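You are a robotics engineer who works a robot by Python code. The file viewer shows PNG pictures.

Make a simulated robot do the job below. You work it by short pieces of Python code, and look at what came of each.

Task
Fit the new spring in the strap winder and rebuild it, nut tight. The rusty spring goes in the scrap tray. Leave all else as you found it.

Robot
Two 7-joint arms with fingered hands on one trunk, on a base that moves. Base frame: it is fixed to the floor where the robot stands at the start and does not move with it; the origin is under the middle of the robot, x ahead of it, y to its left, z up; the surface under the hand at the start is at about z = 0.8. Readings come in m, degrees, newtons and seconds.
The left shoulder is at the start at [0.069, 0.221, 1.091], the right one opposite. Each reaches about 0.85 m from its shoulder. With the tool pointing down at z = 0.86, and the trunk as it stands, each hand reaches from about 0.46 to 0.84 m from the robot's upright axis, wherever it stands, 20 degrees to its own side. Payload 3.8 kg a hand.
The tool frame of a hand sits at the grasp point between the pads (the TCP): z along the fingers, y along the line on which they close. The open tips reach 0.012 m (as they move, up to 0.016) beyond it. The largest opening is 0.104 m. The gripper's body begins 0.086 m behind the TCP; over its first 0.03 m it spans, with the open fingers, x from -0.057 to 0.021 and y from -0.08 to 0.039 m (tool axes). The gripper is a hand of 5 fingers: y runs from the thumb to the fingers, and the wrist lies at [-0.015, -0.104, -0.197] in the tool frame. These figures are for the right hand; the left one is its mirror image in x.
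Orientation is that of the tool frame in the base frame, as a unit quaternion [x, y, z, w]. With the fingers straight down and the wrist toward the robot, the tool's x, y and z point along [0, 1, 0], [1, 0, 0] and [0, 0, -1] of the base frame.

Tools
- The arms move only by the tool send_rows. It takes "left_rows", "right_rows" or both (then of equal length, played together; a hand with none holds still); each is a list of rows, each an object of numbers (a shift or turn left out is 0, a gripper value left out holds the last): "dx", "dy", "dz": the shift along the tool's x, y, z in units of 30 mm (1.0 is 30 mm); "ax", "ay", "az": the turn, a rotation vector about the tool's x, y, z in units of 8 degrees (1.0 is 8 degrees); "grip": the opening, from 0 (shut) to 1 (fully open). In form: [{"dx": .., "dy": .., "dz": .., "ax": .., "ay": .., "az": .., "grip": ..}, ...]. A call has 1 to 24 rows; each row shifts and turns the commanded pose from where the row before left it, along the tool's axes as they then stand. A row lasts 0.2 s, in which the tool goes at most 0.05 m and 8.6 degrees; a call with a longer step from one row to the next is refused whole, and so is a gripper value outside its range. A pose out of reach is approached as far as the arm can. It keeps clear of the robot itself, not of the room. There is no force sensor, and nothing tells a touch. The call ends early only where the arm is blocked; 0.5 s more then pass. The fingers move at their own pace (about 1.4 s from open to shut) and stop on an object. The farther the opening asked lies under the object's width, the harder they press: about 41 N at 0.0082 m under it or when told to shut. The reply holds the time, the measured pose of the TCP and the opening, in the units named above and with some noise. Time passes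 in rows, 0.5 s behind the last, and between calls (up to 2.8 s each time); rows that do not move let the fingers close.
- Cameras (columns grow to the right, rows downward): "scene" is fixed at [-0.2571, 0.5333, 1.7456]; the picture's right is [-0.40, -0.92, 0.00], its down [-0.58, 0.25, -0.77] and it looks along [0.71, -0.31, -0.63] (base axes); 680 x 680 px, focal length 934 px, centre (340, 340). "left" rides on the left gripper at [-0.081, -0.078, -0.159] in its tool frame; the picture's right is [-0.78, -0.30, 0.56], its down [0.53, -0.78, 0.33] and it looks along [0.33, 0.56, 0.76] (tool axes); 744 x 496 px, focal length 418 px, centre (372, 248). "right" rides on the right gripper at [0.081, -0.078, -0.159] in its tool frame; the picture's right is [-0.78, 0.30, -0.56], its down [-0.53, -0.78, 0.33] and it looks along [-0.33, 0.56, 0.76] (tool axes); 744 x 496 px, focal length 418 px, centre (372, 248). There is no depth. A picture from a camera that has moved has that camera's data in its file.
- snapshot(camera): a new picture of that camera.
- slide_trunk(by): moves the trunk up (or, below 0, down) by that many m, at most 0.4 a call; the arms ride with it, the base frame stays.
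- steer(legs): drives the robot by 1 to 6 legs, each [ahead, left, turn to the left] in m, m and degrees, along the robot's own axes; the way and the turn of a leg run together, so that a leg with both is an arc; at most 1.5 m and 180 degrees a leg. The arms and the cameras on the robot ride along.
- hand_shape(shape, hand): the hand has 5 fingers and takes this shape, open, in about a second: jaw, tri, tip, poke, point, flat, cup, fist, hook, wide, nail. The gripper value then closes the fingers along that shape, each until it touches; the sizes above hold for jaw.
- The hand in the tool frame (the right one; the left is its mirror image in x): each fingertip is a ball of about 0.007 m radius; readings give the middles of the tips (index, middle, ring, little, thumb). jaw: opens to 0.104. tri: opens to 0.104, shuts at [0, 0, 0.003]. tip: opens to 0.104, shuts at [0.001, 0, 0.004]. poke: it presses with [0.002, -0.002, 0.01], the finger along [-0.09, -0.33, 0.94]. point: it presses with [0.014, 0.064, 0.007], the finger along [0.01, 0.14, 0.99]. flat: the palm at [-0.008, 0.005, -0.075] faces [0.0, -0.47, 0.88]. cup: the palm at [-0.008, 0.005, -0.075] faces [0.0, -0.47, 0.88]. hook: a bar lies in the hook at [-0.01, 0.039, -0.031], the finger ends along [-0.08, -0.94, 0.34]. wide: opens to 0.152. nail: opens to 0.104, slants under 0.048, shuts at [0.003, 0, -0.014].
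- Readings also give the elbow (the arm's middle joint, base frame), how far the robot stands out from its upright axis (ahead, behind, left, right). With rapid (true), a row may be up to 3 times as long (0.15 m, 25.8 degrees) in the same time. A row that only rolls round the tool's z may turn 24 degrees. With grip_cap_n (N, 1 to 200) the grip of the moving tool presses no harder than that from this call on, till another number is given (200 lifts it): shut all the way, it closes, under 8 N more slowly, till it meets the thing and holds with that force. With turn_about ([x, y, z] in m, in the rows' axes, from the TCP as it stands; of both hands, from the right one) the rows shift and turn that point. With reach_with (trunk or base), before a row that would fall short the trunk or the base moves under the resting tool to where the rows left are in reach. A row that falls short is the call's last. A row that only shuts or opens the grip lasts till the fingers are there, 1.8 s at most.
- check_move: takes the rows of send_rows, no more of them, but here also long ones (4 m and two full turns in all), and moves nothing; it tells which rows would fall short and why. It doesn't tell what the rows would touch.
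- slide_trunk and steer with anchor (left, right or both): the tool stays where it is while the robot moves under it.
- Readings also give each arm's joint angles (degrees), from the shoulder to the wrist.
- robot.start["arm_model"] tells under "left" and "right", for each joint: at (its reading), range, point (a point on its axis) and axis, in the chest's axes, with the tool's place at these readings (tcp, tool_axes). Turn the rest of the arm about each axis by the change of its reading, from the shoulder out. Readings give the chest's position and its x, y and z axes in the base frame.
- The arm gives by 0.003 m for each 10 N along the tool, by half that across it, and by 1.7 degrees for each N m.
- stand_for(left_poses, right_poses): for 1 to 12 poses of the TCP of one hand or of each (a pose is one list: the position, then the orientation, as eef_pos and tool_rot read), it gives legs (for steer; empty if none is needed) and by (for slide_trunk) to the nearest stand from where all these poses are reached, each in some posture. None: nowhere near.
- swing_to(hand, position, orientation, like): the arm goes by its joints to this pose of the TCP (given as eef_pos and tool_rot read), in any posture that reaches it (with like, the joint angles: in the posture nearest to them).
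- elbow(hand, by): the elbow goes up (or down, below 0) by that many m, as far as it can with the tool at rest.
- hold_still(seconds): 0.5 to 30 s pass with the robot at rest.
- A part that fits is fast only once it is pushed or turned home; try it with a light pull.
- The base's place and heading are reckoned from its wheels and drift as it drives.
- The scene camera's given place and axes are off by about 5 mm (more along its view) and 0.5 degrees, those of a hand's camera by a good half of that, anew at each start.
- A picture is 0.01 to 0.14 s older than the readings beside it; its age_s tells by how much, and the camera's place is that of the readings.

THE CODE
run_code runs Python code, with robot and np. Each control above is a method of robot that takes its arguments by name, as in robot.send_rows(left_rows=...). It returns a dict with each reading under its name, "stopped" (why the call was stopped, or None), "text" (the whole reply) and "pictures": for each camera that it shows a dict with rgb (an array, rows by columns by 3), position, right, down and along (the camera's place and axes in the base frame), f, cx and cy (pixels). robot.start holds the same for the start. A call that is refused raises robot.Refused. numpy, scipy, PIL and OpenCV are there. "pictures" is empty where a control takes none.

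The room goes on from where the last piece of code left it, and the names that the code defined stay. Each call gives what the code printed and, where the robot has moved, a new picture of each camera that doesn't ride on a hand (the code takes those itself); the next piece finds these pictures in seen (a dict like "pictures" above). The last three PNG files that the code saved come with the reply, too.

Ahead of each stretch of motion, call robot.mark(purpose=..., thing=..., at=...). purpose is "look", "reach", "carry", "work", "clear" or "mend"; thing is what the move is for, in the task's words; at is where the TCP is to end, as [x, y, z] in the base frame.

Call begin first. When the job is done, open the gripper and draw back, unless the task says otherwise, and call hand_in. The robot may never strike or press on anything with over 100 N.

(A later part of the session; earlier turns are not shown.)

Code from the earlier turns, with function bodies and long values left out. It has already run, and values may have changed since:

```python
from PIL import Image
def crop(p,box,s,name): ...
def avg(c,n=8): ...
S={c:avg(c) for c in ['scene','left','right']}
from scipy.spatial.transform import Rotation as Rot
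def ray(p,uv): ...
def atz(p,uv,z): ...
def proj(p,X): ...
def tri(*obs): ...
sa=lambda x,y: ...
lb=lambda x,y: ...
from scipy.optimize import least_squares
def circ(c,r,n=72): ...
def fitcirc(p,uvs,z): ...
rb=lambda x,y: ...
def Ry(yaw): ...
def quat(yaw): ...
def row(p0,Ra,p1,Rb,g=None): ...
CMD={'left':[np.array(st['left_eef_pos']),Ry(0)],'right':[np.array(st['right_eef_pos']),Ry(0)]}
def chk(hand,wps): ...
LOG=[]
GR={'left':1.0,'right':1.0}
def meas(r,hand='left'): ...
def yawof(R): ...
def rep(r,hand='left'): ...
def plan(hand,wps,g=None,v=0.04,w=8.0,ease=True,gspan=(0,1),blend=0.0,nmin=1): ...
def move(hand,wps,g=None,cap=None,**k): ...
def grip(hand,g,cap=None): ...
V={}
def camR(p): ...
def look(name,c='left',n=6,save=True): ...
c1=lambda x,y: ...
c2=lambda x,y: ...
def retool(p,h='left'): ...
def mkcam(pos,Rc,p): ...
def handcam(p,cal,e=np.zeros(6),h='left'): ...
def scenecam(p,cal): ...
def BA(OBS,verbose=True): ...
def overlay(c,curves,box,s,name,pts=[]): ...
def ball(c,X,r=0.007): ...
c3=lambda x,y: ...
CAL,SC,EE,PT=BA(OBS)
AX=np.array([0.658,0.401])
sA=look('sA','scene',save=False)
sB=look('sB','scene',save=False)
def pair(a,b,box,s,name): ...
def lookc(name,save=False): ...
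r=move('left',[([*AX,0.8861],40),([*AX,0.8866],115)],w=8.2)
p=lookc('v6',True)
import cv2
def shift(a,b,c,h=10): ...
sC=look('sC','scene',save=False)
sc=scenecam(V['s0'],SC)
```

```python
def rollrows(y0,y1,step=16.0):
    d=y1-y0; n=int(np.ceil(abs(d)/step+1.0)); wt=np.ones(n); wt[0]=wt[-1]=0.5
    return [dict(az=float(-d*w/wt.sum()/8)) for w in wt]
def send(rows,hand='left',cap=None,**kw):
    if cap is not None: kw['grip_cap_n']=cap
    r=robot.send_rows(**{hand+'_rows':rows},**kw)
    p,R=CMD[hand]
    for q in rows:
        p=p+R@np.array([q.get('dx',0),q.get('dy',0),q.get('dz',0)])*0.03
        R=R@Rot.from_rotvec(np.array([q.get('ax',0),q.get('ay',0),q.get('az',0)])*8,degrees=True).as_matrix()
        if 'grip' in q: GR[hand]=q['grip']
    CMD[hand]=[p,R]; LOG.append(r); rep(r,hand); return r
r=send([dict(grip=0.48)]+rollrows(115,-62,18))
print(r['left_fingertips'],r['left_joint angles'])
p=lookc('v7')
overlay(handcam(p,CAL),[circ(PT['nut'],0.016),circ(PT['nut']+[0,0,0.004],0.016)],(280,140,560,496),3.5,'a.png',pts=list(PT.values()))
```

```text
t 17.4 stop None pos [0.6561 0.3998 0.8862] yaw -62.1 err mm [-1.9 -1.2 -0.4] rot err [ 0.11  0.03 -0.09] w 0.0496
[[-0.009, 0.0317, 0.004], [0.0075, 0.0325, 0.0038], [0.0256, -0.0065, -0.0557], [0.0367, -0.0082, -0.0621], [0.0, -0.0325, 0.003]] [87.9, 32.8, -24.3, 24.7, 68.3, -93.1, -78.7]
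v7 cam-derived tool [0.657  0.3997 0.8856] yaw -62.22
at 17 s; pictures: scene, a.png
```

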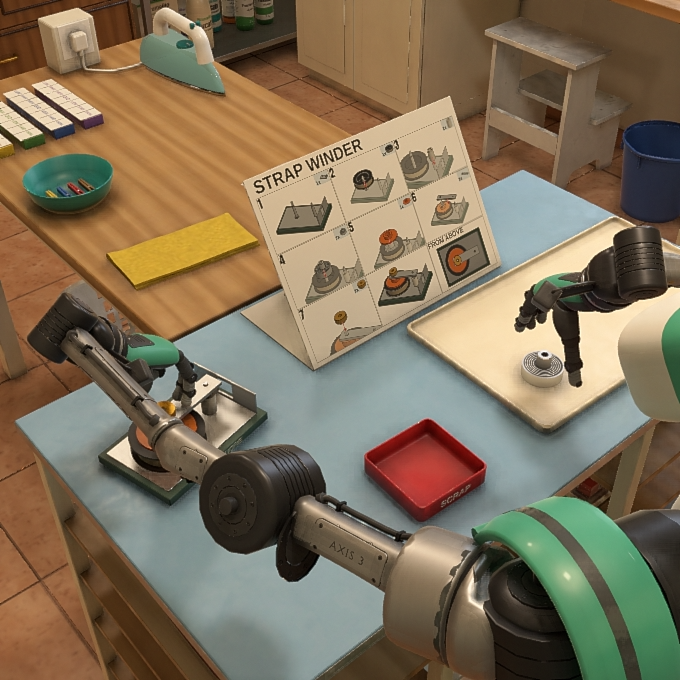

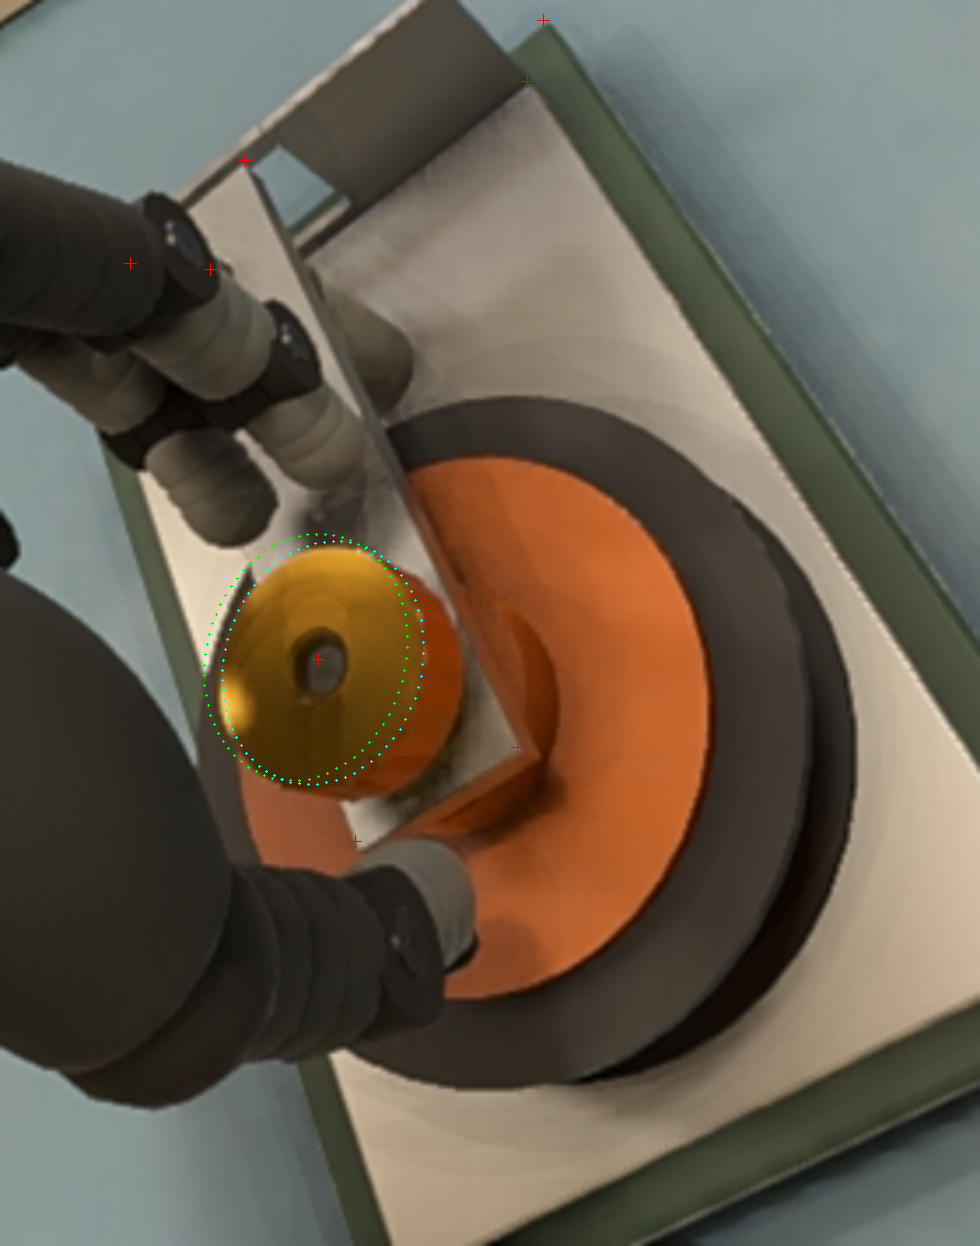

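```python
def rebase(p): CMD['left'][0]=np.array(p,float)
rebase([0.6567,0.3999,0.8860])
rows,_=plan('left',[([*AX,0.8872],-62)],g=0.3)
r=send(rows+[dict(grip=0.)],cap=25); print(r['left_fingertips'])
p=lookc('v8')
def helix(y0,y1,rise,step=14.0):
    rows=rollrows(y0,y1,step); tot=sum(q['az'] for q in rows)
    for q in rows: q['dz']=float(-rise*q['az']/tot/0.03)
    return rows
try:
    r=send(helix(-62,105,0.0025))
except robot.Refused as e:
    print('refused',e); r=send(helix(-62,105,0.0025,8.3))
print(r['left_fingertips'],r['left_joint angles'],r['chest position'])
p=lookc('v9')
overlay(handcam(p,CAL),[circ(PT['nut'],0.016),circ(PT['nut']+[0,0,0.004],0.016)],(260,170,620,496),3.5,'a.png',pts=list(PT.values()))
```

```text
t 19.3 stop None pos [0.6593 0.4021 0.8861] yaw -61.9 err mm [ 1.3  1.1 -1.1] rot err [0.11 0.03 0.13] w 0.0232
[[-0.0093, 0.0193, 0.0037], [0.0087, 0.0188, 0.0041], [0.0255, -0.0067, -0.0598], [0.0355, -0.0069, -0.0657], [-0.0019, -0.0187, 0.0016]]
v8 cam-derived tool [0.6568 0.4017 0.8858] yaw -61.92
t 22.5 stop None pos [0.6587 0.4002 0.888 ] yaw 105.4 err mm [ 0.7 -0.8 -1.7] rot err [-0.1  -0.13  0.4 ] w 0.0208
[[-0.0092, 0.0165, 0.0037], [0.0083, 0.0174, 0.0021], [0.0245, -0.0037, -0.0663], [0.0373, -0.0048, -0.0709], [0.0007, -0.0201, 0.0021]] [83.9, 17.0, -28.1, 37.1, -5.2, -111.9, 95.4] [0.03, -0.0007, 1.0987]
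v9 cam-derived tool [0.6578 0.3995 0.8874] yaw 105.28
at 22 s; pictures: scene, a.png
```

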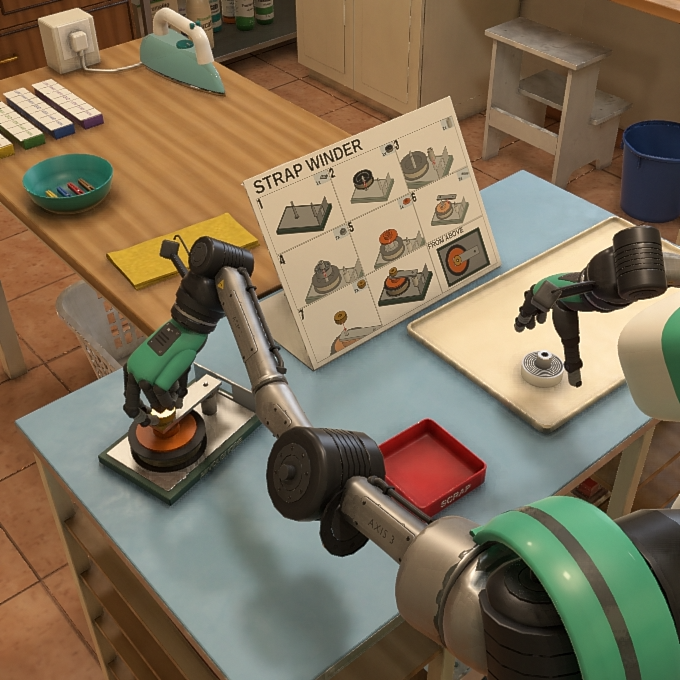

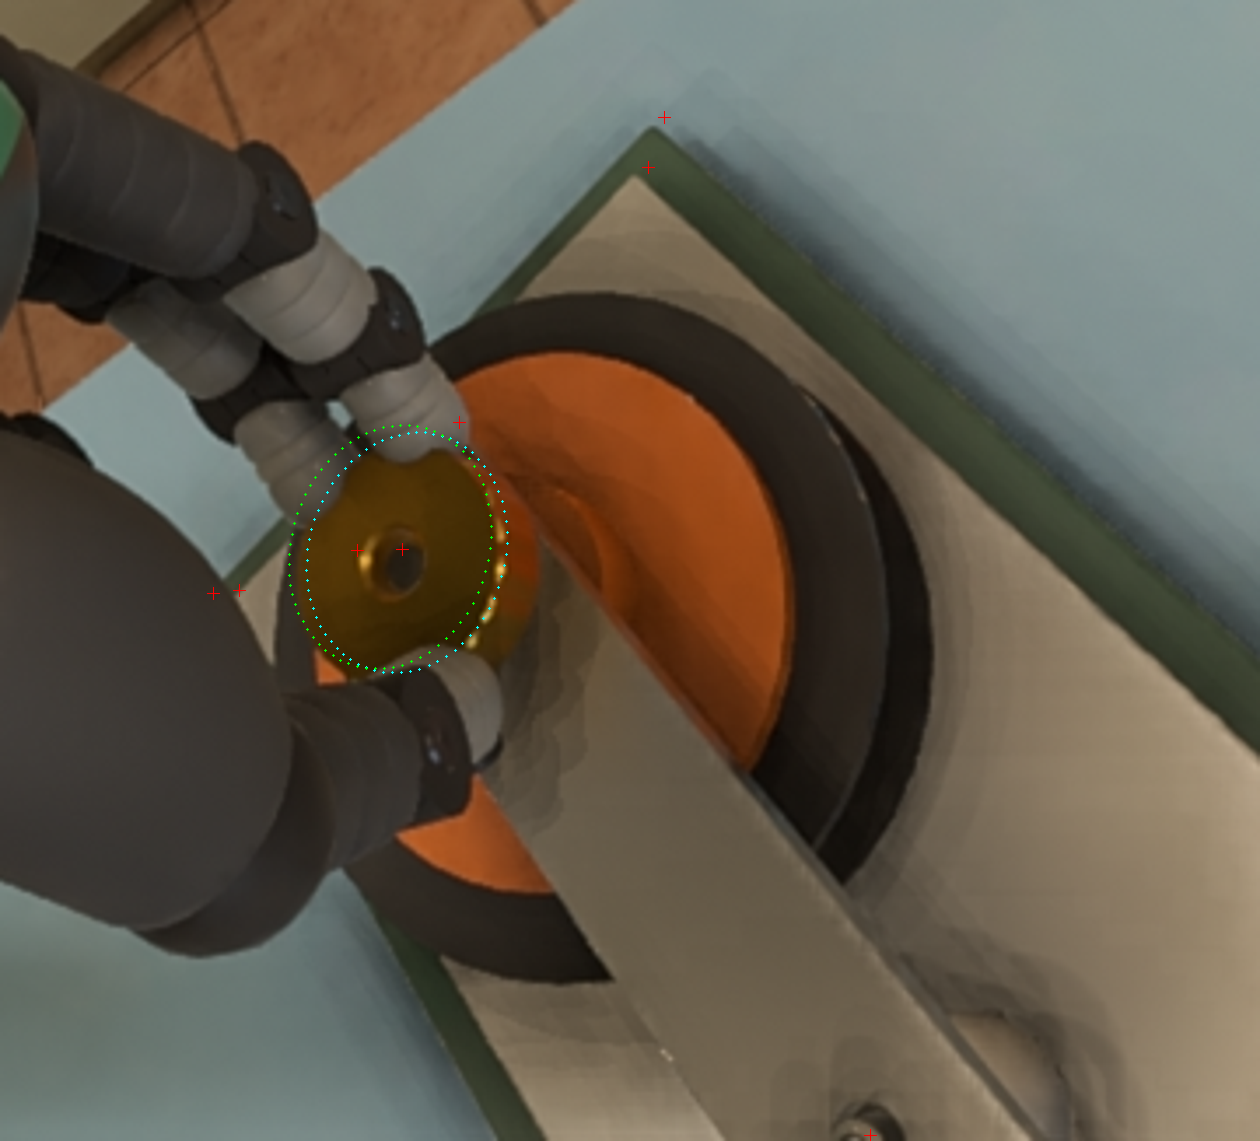

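```python
r=send([dict(grip=0.45)]+rollrows(105,-62,20))
print(r['left_fingertips'],r['left_joint angles'],r['chest position'])
p=lookc('v10')
overlay(handcam(p,CAL),[circ(PT['nut'],0.016),circ(PT['nut']+[0,0,0.004],0.016)],(280,140,560,496),3.5,'a.png',pts=list(PT.values()))
pair(V['v7'],V['v10'],(320,270,450,400),5,'b.png')
```

```text
t 26.4 stop None pos [0.658  0.4014 0.8907] yaw -62.2 err mm [0.  0.4 1. ] rot err [ 0.03 -0.11 -0.23] w 0.0472
[[-0.0091, 0.0303, 0.004], [0.0094, 0.0309, 0.0037], [0.0247, -0.007, -0.0549], [0.0363, -0.0072, -0.0622], [0.0001, -0.0323, 0.0018]] [90.8, 31.9, -26.1, 20.0, 68.6, -92.4, -80.7] [0.0299, -0.0, 1.0992]
v10 cam-derived tool [0.6585 0.4023 0.8903] yaw -62.17
at 26 s; pictures: scene, a.png, b.png
```

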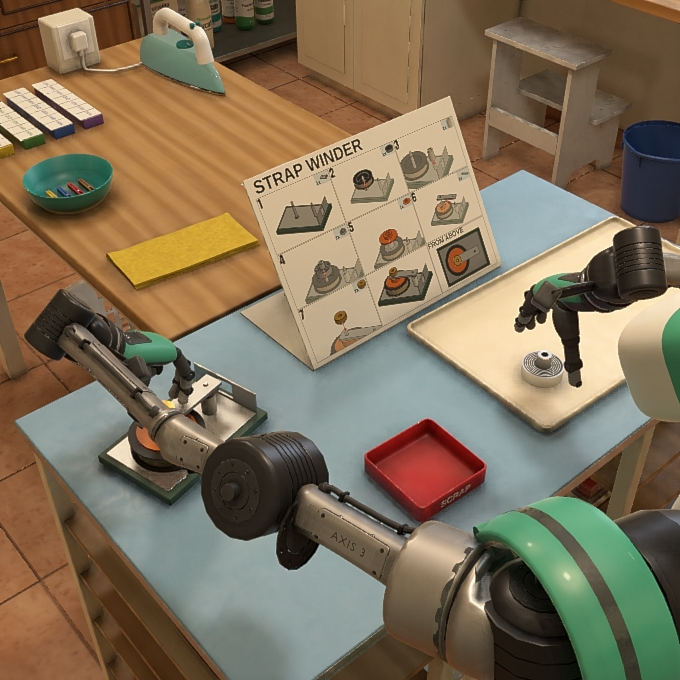

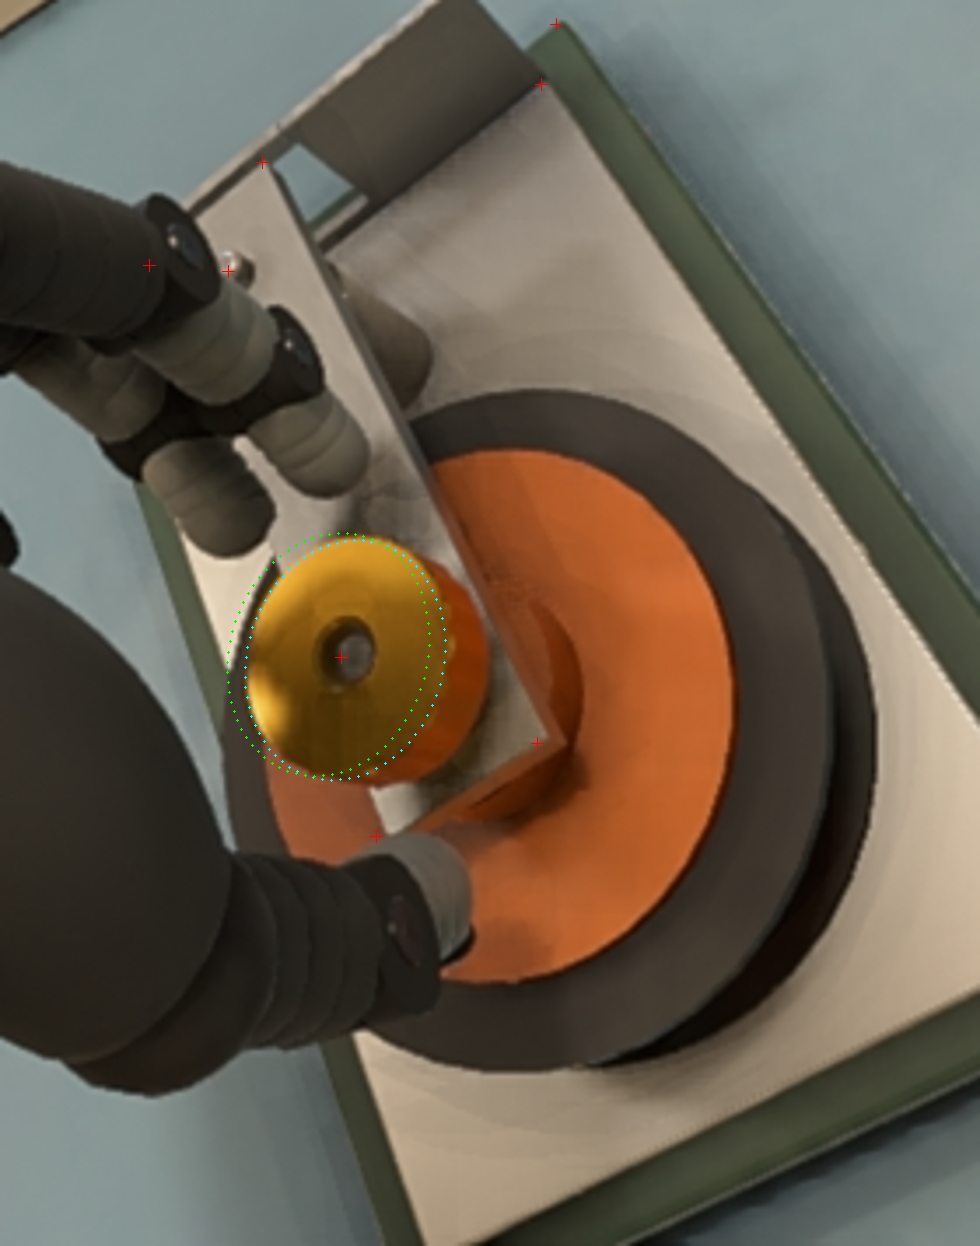

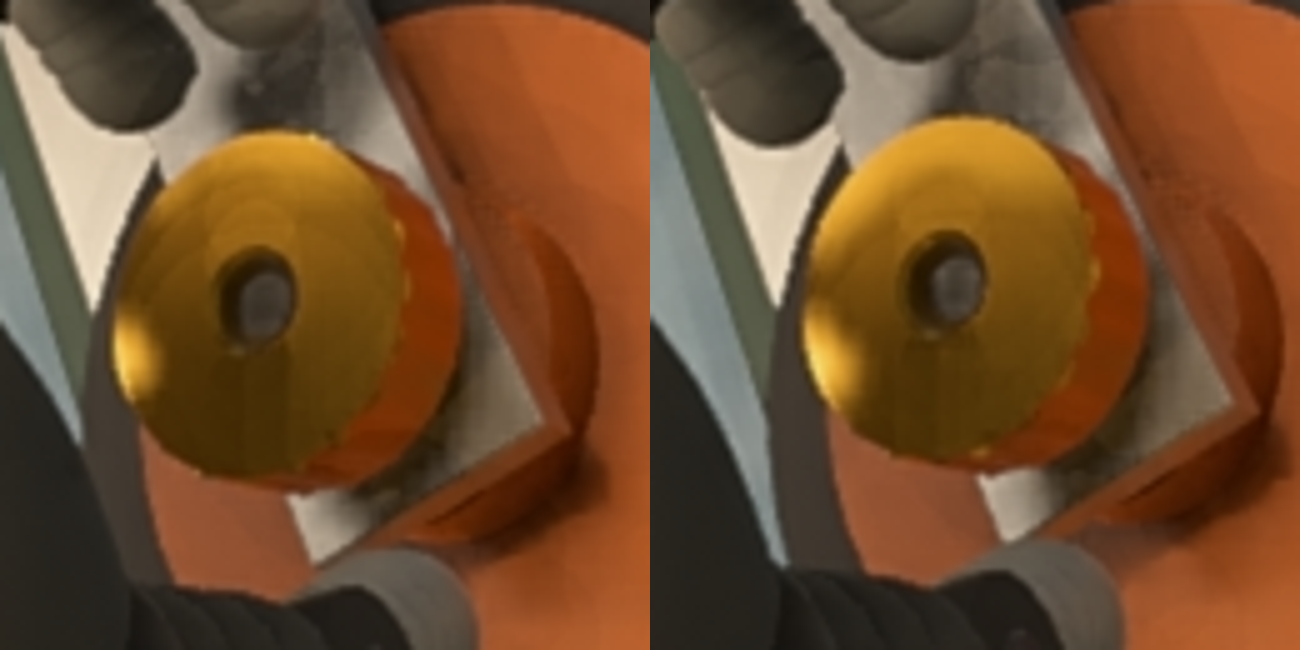

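```python
rebase([0.6582,0.4015,0.8902])
rows,_=plan('left',[([*AX,0.8880],-62)],g=0.3)
r=send(rows+[dict(grip=0.)],cap=20); print(r['left_fingertips'])
p=lookc('v11')
r=send(helix(-62,108,0.0035,17))
print(r['left_fingertips'],r['left_joint angles'],r['chest position'])
p=lookc('v12')
pair(V['v9'],V['v12'],(320,230,500,430),4,'b.png')
```

```text
t 28.2 stop None pos [0.6589 0.4008 0.8862] yaw -62.1 err mm [ 0.9 -0.2 -1.8] rot err [ 0.03 -0.11 -0.12] w 0.0251
[[-0.0091, 0.0195, 0.0036], [0.009, 0.0188, 0.0027], [0.0241, -0.0073, -0.0605], [0.0351, -0.0082, -0.0665], [0.0004, -0.0185, 0.0027]]
v11 cam-derived tool [0.6589 0.4016 0.8879] yaw -62.10
t 30.9 stop None pos [0.659  0.4007 0.8886] yaw 108.1 err mm [ 1.  -0.3 -2.9] rot err [ 0.15 -0.21  0.06] w 0.0217
[[-0.0075, 0.0177, 0.0042], [0.0085, 0.0179, 0.003], [0.0249, -0.0054, -0.0646], [0.0355, -0.0058, -0.0711], [0.0028, -0.0212, 0.0026]] [86.4, 16.1, -29.8, 32.7, -3.9, -111.5, 98.2] [0.0306, -0.0016, 1.1001]
v12 cam-derived tool [0.6592 0.3991 0.888 ] yaw 108.19
at 31 s; pictures: scene, b.png
```

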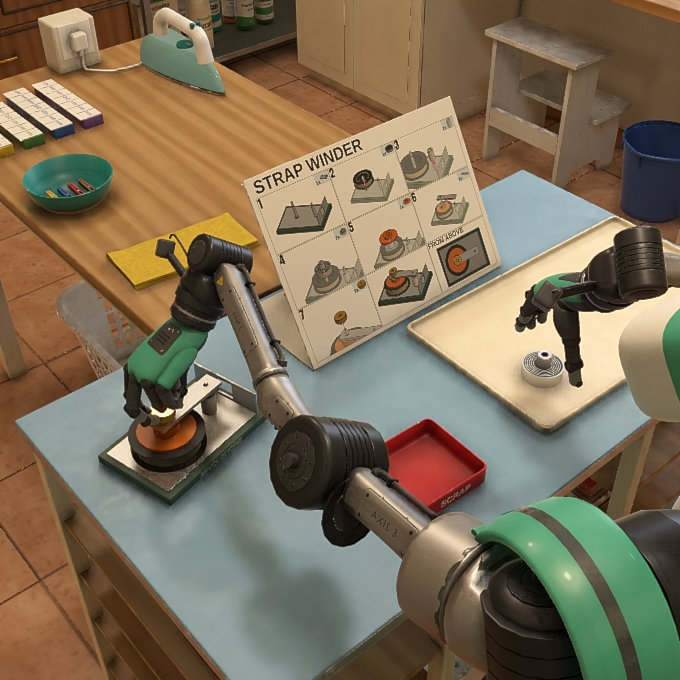

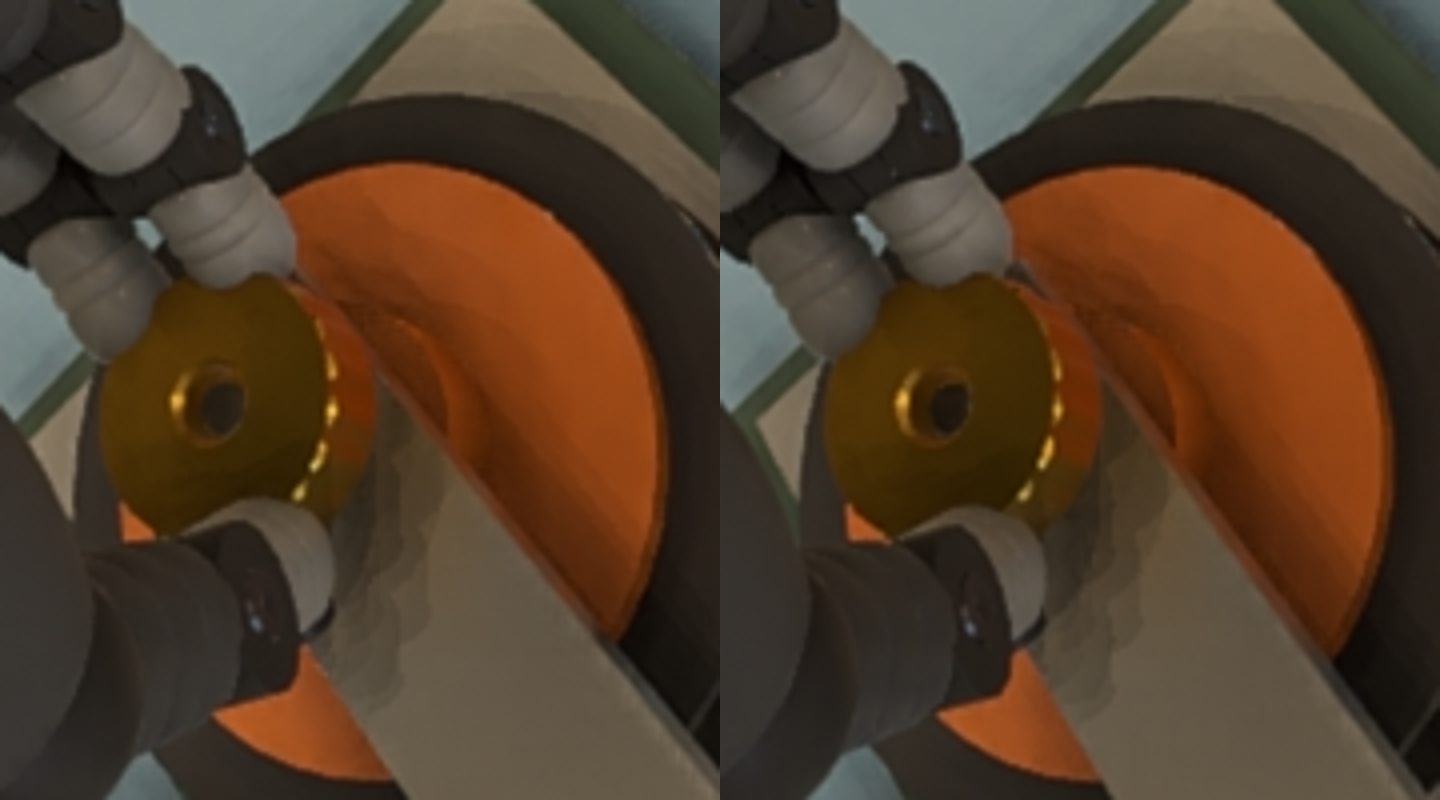

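```python
from scipy.ndimage import map_coordinates, gaussian_filter
def edgepts(img,U,Nn,rng=3.0,sig=0.6):
    im=gaussian_filter(img.astype(float),(sig,sig,0)); t=np.arange(-rng,rng+1e-6,0.1)
    Q=U[:,None,:]+t[None,:,None]*Nn[:,None,:]
    s=lambda Q:np.stack([map_coordinates(im[...,k],[Q[...,1]-0.5,Q[...,0]-0.5],order=3 if False else 1,mode='nearest') for k in range(3)],-1)
    G=np.linalg.norm(s(Q+0.75*Nn[:,None,:])-s(Q-0.75*Nn[:,None,:]),axis=-1)
    i=G.argmax(1); gm=G.max(1); W=np.clip(G-0.6*gm[:,None],0,None)*(np.abs(t[None]-t[i][:,None])<1.5)
    tt=(W*t).sum(1)/np.maximum(W.sum(1),1e-9); ok=(np.abs(t[i])<rng-0.3)&(gm>6)
    return U+tt[:,None]*Nn,ok,gm
def arc(c,r,a0,a1,n,Rm=None):
    a=np.radians(np.linspace(a0,a1,n)); d=np.stack([np.cos(a),np.sin(a),0*a],-1)
    if Rm is not None: d=d@Rm.T
    return np.array(c)+r*d
def fitedges(camf,curvesf,x0,prior=None,rngs=(4,2.5,1.5),mask=None):
    x=np.array(x0,float)
    for rng in rngs:
        c=camf(x); T=[]
        for cv in curvesf(x):
            U=proj(c,cv); tg=np.gradient(U,axis=0); Nn=np.stack([-tg[:,1],tg[:,0]],-1); Nn/=np.linalg.norm(Nn,axis=1)[:,None]
            E,ok,gm=edgepts(c['rgb'],U,Nn,rng); ok&=(U[:,0]>3)&(U[:,0]<c['rgb'].shape[1]-3)&(U[:,1]>3)&(U[:,1]<c['rgb'].shape[0]-3)
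            if mask is not None: ok&=mask(U)
            T.append((E,Nn,ok))
        def f(x):
            c=camf(x); res=[(((proj(c,cv)-E)*Nn).sum(1))[ok]/0.3 for cv,(E,Nn,ok) in zip(curvesf(x),T)]
            if prior is not None: res.append(prior(x))
            return np.concatenate(res)
        s=least_squares(f,x,loss='cauchy',f_scale=1.0,x_scale=0.001); x=s.x
    return x,np.median(np.abs(s.fun))*0.3,[int(t[2].sum()) for t in T]
for k in ['v4','v5','v6']:
    V[k]['tp']=(V[k]['tp']+np.array(V[k]['r']['left_eef_pos']))/2
for k in ['v7','v8','v9','v10','v11','v12']:
    V[k]['tp']=(V[k]['tp_raw']+np.array(V[k]['r']['left_eef_pos']))/2
for k in ['v2','v3','v4','v5','v6','v7','v8','v9','v10','v11','v12']:
    p=V[k]; y=yawof(p['tR']); c=handcam(p,CAL)
    xc,e,n=fitedges(lambda x:c,lambda x:[arc([x[0],x[1],0.8495],x[2],y-170,y-10,80)],[*AX,0.0395],rngs=(6,3,1.5))
    xn,e2,n2=fitedges(lambda x:c,lambda x:[arc([xc[0]+x[0],xc[1]+x[1],0.8864+x[2]],0.0157,y+40,y+140,30),arc([xc[0]+x[0],xc[1]+x[1],0.8864+x[2]],0.0157,y-130,y-30,30)],[0,0,0.001],prior=lambda x:x[:2]/0.00003,rngs=(4,2.5,1.5))
    print(k,round(y),xc,round(e,2),n,(xn*1000).round(2),round(e2,2),n2)
ims=[Image.fromarray(V[k]['rgb']).crop((345,295,405,360)).resize((420,455),Image.BICUBIC) for k in ['v4','v8','v11','v6','v9','v12']]
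im=Image.new('RGB',(1260,910))
for i,a in enumerate(ims): im.paste(a,(420*(i%3),455*(i//3)))
im.save('a.png')
```

```text
v2 -60 [0.6591 0.4005 0.0401] 0.08 [80] [-0.01 -0.01  0.1 ] 0.16 [30, 11]
v3 -60 [0.6592 0.401  0.04  ] 0.08 [80] [-2.71  0.64  3.45] 0.11 [30, 29]
v4 -60 [0.6587 0.4006 0.0402] 0.09 [78] [-0.    0.02 -0.5 ] 0.39 [30, 15]
v5 -40 [0.6588 0.4014 0.04  ] 0.06 [72] [-2.8  -0.38  3.12] 0.17 [28, 18]
v6 115 [0.6574 0.3999 0.0401] 0.1 [70] [ 1.43 -0.51  1.7 ] 0.08 [26, 29]
v7 -62 [0.6576 0.4012 0.0399] 0.08 [80] [-0.01 -0.28  0.29] 0.38 [22, 17]
v8 -62 [0.6586 0.4013 0.04  ] 0.07 [80] [-0.01  0.   -0.34] 0.55 [29, 22]
v9 105 [0.6571 0.3988 0.0401] 0.14 [65] [ 1.51 -0.74  2.37] 0.08 [29, 26]
v10 -62 [0.6579 0.401  0.0401] 0.07 [80] [-0.01 -0.    0.83] 0.35 [28, 15]
v11 -62 [0.6591 0.4003 0.0401] 0.07 [80] [-0.    0.01  0.68] 0.31 [27, 11]
v12 108 [0.6587 0.3987 0.0399] 0.12 [68] [ 0.02 -0.    0.83] 0.33 [30, 27]
at 31 s; pictures: a.png
```

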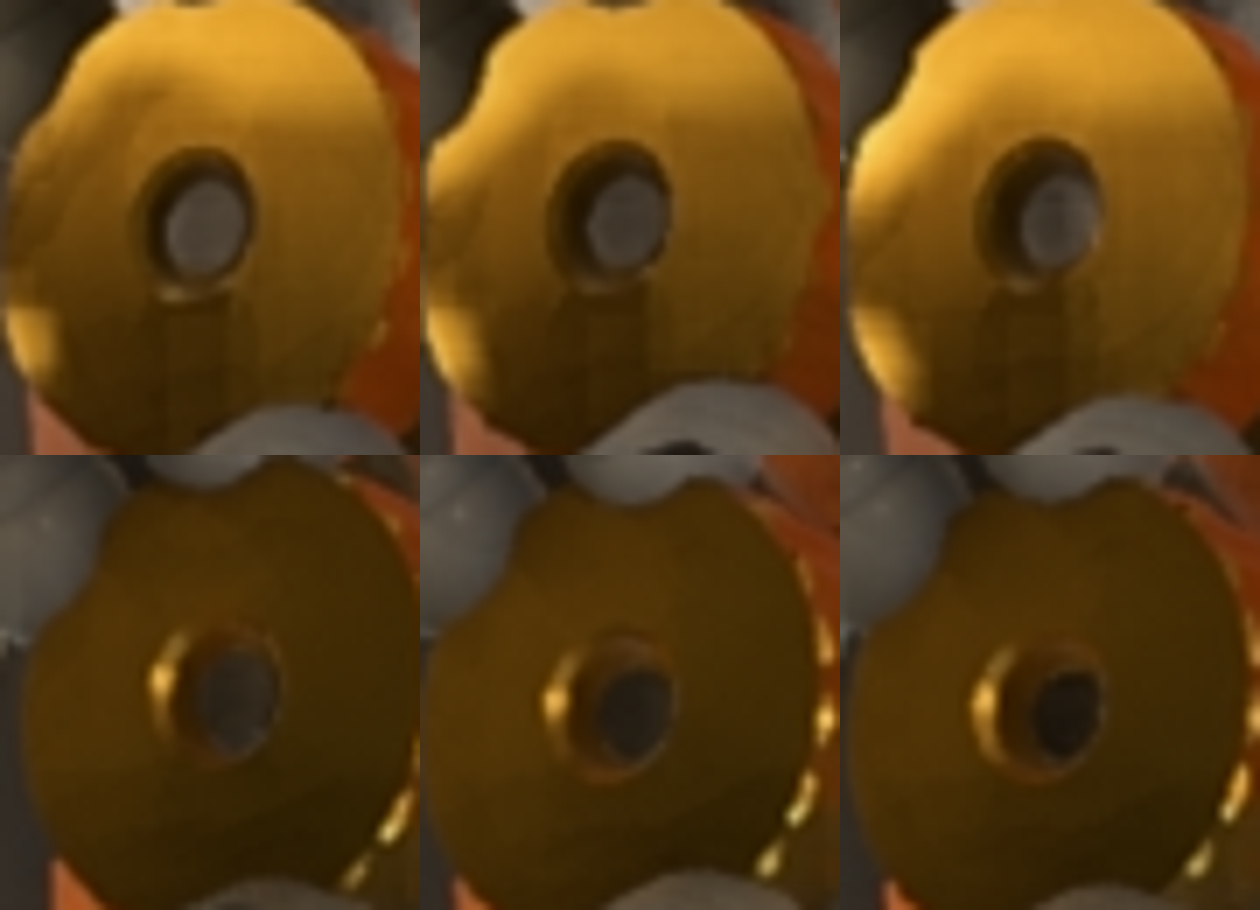

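```python
NS=3; AX=np.array([0.6585,0.4006])
def retrows(y0,y1,dp,step=20):
    rows=rollrows(y0,y1,step); tot=sum(q['az'] for q in rows); R=CMD['left'][1].copy()
    for q in rows:
        d=R.T@(np.array(dp)*q['az']/tot)/0.03; q['dz']=float(d[2])
        R=R@Rot.from_rotvec([0,0,q['az']*8],degrees=True).as_matrix()
    return rows
def stroke():
    global NS
    z0=0.8858+0.00065*NS
    d=np.array([*AX,z0])-CMD['left'][0]
    rows=[dict(grip=0.45)]+retrows(108,-62,d)
    dl=Ry(-62).T@np.array([d[0],d[1],0])/0.03
    rows+=[dict(dx=float(dl[0]),dy=float(dl[1]),grip=0.3),dict(grip=0.)]
    r=send(rows,cap=20)
    a=lookc(f'a{NS}')
    r=send(helix(-62,108,0.0035,17)); NS+=1
    p=lookc(f'e{NS}')
    dz=(p['tp_raw'][2]+r['left_eef_pos'][2])/2-CMD['left'][0][2]; print('stroke',NS,'deficit mm',round(dz*1000,1))
    return dz>-0.0014
def mosaic(keys,box=(335,285,425,375),s=5,name='a.png',nc=3):
    ims=[Image.fromarray(V[k]['rgb']).crop(box) for k in keys]; w,h=int(ims[0].width*s),int(ims[0].height*s)
    im=Image.new('RGB',(w*min(nc,len(ims)),h*((len(ims)+nc-1)//nc)))
    for i,a in enumerate(ims): im.paste(a.resize((w,h),Image.BICUBIC),(w*(i%nc),h*(i//nc)))
    im.save(name)
ks=[]
for i in range(2):
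    fr=stroke(); ks+=[f'a{NS-1}',f'e{NS}']
    if fr: break
mosaic(ks,nc=2)
```

```text
t 36.2 stop None pos [0.6582 0.4029 0.8888] yaw -61.9 err mm [-0.3  2.3  1. ] rot err [ 0.17 -0.19  0.13] w 0.0267
a3 cam-derived tool [0.6589 0.4014 0.8885] yaw -61.79
t 39.1 stop None pos [0.6584 0.3998 0.8905] yaw 107.9 err mm [-0.1 -0.8 -0.7] rot err [-0.08 -0.24 -0.05] w 0.0238
e4 cam-derived tool [0.6582 0.4006 0.8908] yaw 107.98
stroke 4 deficit mm -0.6
at 39 s; pictures: scene, a.png
```

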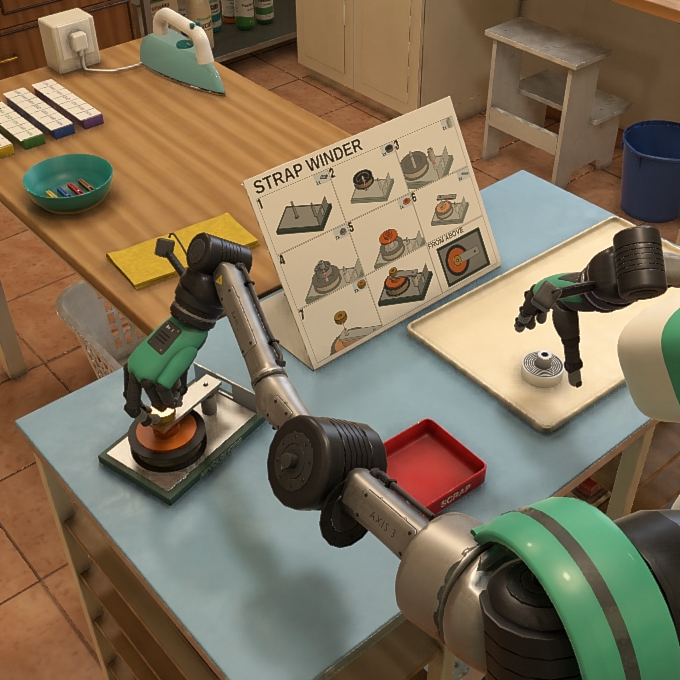

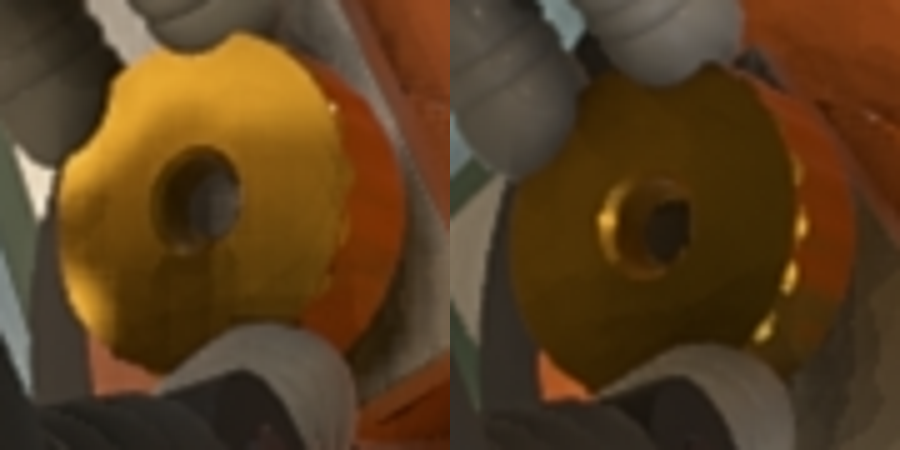

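```python
def nuth(k,verbose=True):
    p=V[k]; y=yawof(p['tR']); c=handcam(p,CAL)
    xc,e,n=fitedges(lambda x:c,lambda x:[arc([x[0],x[1],0.8495],0.04,y-170,y-10,80)],[*AX],rngs=(6,3,1.5))
    g=p['rgb'].astype(float); sub=g[310:350,345:372,0]-g[310:350,345:372,2]; i=np.unravel_index(gaussian_filter(sub,1).argmax(),sub.shape)
    w=np.clip(sub-0.6*sub[i],0,None); yy,xx=np.mgrid[310:350,345:372]; w*=(np.hypot(yy-310-i[0],xx-345-i[1])<6)
    uv=np.array([(w*xx).sum(),(w*yy).sum()])/w.sum()+0.5
    X=np.r_[xc,0]+p['tR']@np.array([0.0045,0,0])
    zs=np.arange(0.87,0.93,0.00005); U=proj(c,np.c_[np.tile(X[:2],(len(zs),1)),zs]); z=zs[np.abs(U[:,0]-uv[0]).argmin()]
    if verbose: print(k,uv.round(1),xc,'nut z',round(z,4))
    return z
for k in ['v6','v9','v12','e4']: nuth(k)
```

```text
v6 [368.1 327. ] [0.6576 0.3999] nut z 0.8865
v9 [364.3 330. ] [0.6572 0.3989] nut z 0.887
v12 [365.6 330.7] [0.6587 0.3987] nut z 0.8873
e4 [366.5 329.2] [0.6575 0.4003] nut z 0.8884
at 39 s; pictures: none, as the robot has not moved
```

```python
ks=[]; zprev=nuth('e4')
for i in range(3):
    stroke(); ks+=[f'a{NS-1}',f'e{NS}']
    z=nuth(f'e{NS}'); d=z-zprev; zprev=z; print('rise mm',round(d*1000,1))
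    if d>0.0016 or d<0: break
mosaic(ks[::2]+ks[1::2],nc=len(ks)//2)
```

```text
e4 [366.5 329.2] [0.6575 0.4003] nut z 0.8884
t 44.6 stop None pos [0.6586 0.4015 0.8887] yaw -61.8 err mm [0.1 0.9 0.3] rot err [-0.22 -0.06  0.24] w 0.0268
a4 cam-derived tool [0.6584 0.4015 0.8898] yaw -61.71
t 47.2 stop None pos [0.6589 0.3997 0.891 ] yaw 108.2 err mm [ 0.4 -0.9 -0.9] rot err [-0.11 -0.02  0.19] w 0.0244
e5 cam-derived tool [0.6588 0.3996 0.8911] yaw 108.08
stroke 5 deficit mm -0.9
e5 [365.4 330.7] [0.6573 0.3994] nut z 0.8892
rise mm 0.8
t 52.7 stop None pos [0.6589 0.4004 0.8895] yaw -61.9 err mm [ 0.4 -0.2  0.4] rot err [ 0.06 -0.22  0.13] w 0.0263
a5 cam-derived tool [0.6583 0.4009 0.8895] yaw -61.97
t 55.3 stop None pos [0.659  0.4001 0.8914] yaw 107.9 err mm [ 0.5 -0.5 -1.1] rot err [-0.15  0.21 -0.05] w 0.0215
e6 cam-derived tool [0.6583 0.3995 0.8912] yaw 107.94
stroke 6 deficit mm -1.2
e6 [365.6 331.8] [0.6569 0.3992] nut z 0.8893
rise mm 0.1
t 60.4 stop None pos [0.6579 0.4015 0.8929] yaw -61.9 err mm [-0.6  0.9  3.2] rot err [ 0.03 -0.11  0.13] w 0.0284
a6 cam-derived tool [0.6582 0.4006 0.8934] yaw -61.88
t 63.2 stop None pos [0.6581 0.4019 0.8999] yaw 107.9 err mm [-0.4  1.3  6.7] rot err [ 0.3  -0.42 -0.05] w 0.0163
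e7 cam-derived tool [0.6572 0.4018 0.8987] yaw 108.00
stroke 7 deficit mm 6.1
e7 [360.4 338.9] [0.6589 0.3979] nut z 0.9013
rise mm 12.0
at 63 s; pictures: scene, a.png
```

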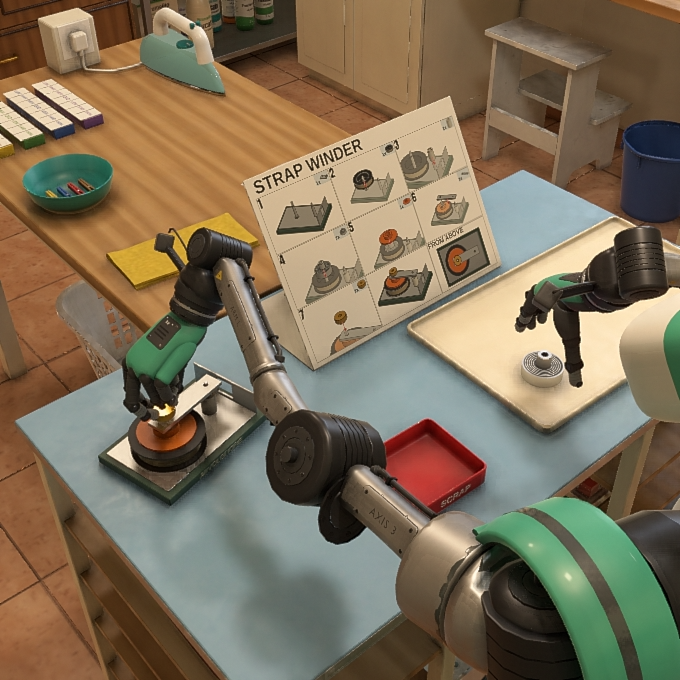

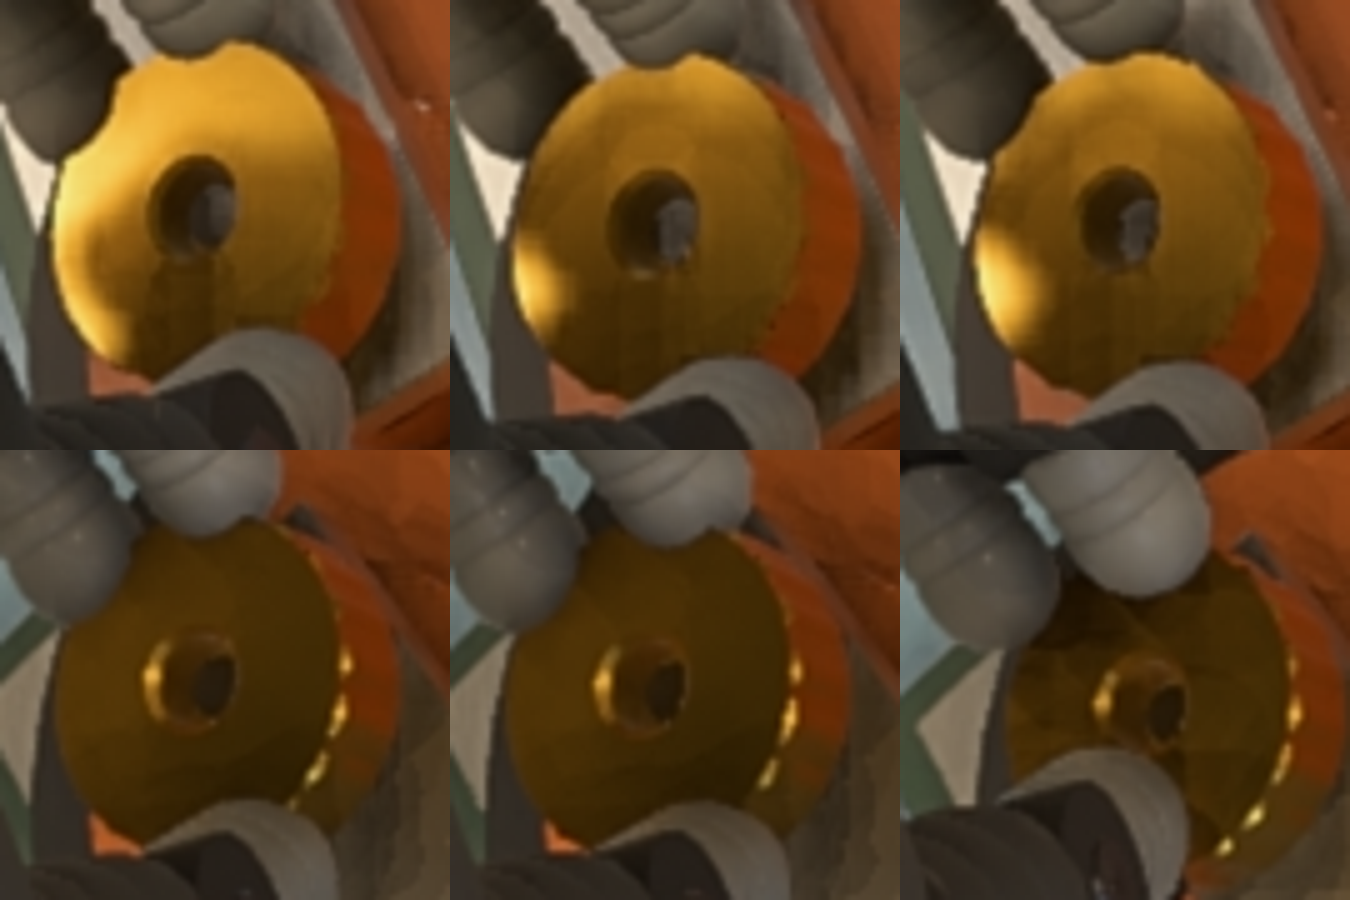

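```python
def holes(keys,name):
    im=Image.new('RGB',(1400,400*((len(keys)+3)//4)))
    for i,k in enumerate(keys):
        p=V[k]; g=gaussian_filter(p['rgb'][...,0].astype(float),3); sub=g[318:340,366:388]; j=np.unravel_index(sub.argmin(),sub.shape); cx,cy=366+j[1],318+j[0]
        a=p['rgb'][cy-16:cy+16,cx-14:cx+14].astype(float); a=(np.clip(a/ np.percentile(a,97),0,1)**0.7*255).astype(np.uint8)
        im.paste(Image.fromarray(a).resize((350,400),Image.BICUBIC),(350*(i%4),400*(i//4)))
    im.save(name)
holes(['v4','v8','v11','a3','a4','a5','a6'],'a.png')
holes(['v6','v9','v12','e4','e5','e6','e7'],'b.png')
crop(V['e7'],(260,200,560,460),4,'c.png')
print(LOG[-1]['left_fingertips'],LOG[-2]['left_fingertips'],LOG[-3]['left_fingertips'],sep='\n')
```

```text
[[-0.0081, 0.0123, 0.003], [0.0093, 0.0157, 0.0035], [0.0252, -0.0038, -0.0662], [0.0369, -0.0048, -0.0699], [0.0054, -0.0144, 0.0004]]
[[-0.0089, 0.0196, 0.0034], [0.0079, 0.0196, 0.0045], [0.0249, -0.0073, -0.0569], [0.037, -0.0077, -0.0624], [0.0, -0.0221, 0.0031]]
[[-0.0085, 0.0154, 0.0044], [0.0096, 0.018, 0.0029], [0.0254, -0.0039, -0.0647], [0.0372, -0.0044, -0.0705], [0.0015, -0.0214, 0.0029]]
at 63 s; pictures: a.png, b.png, c.png
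```

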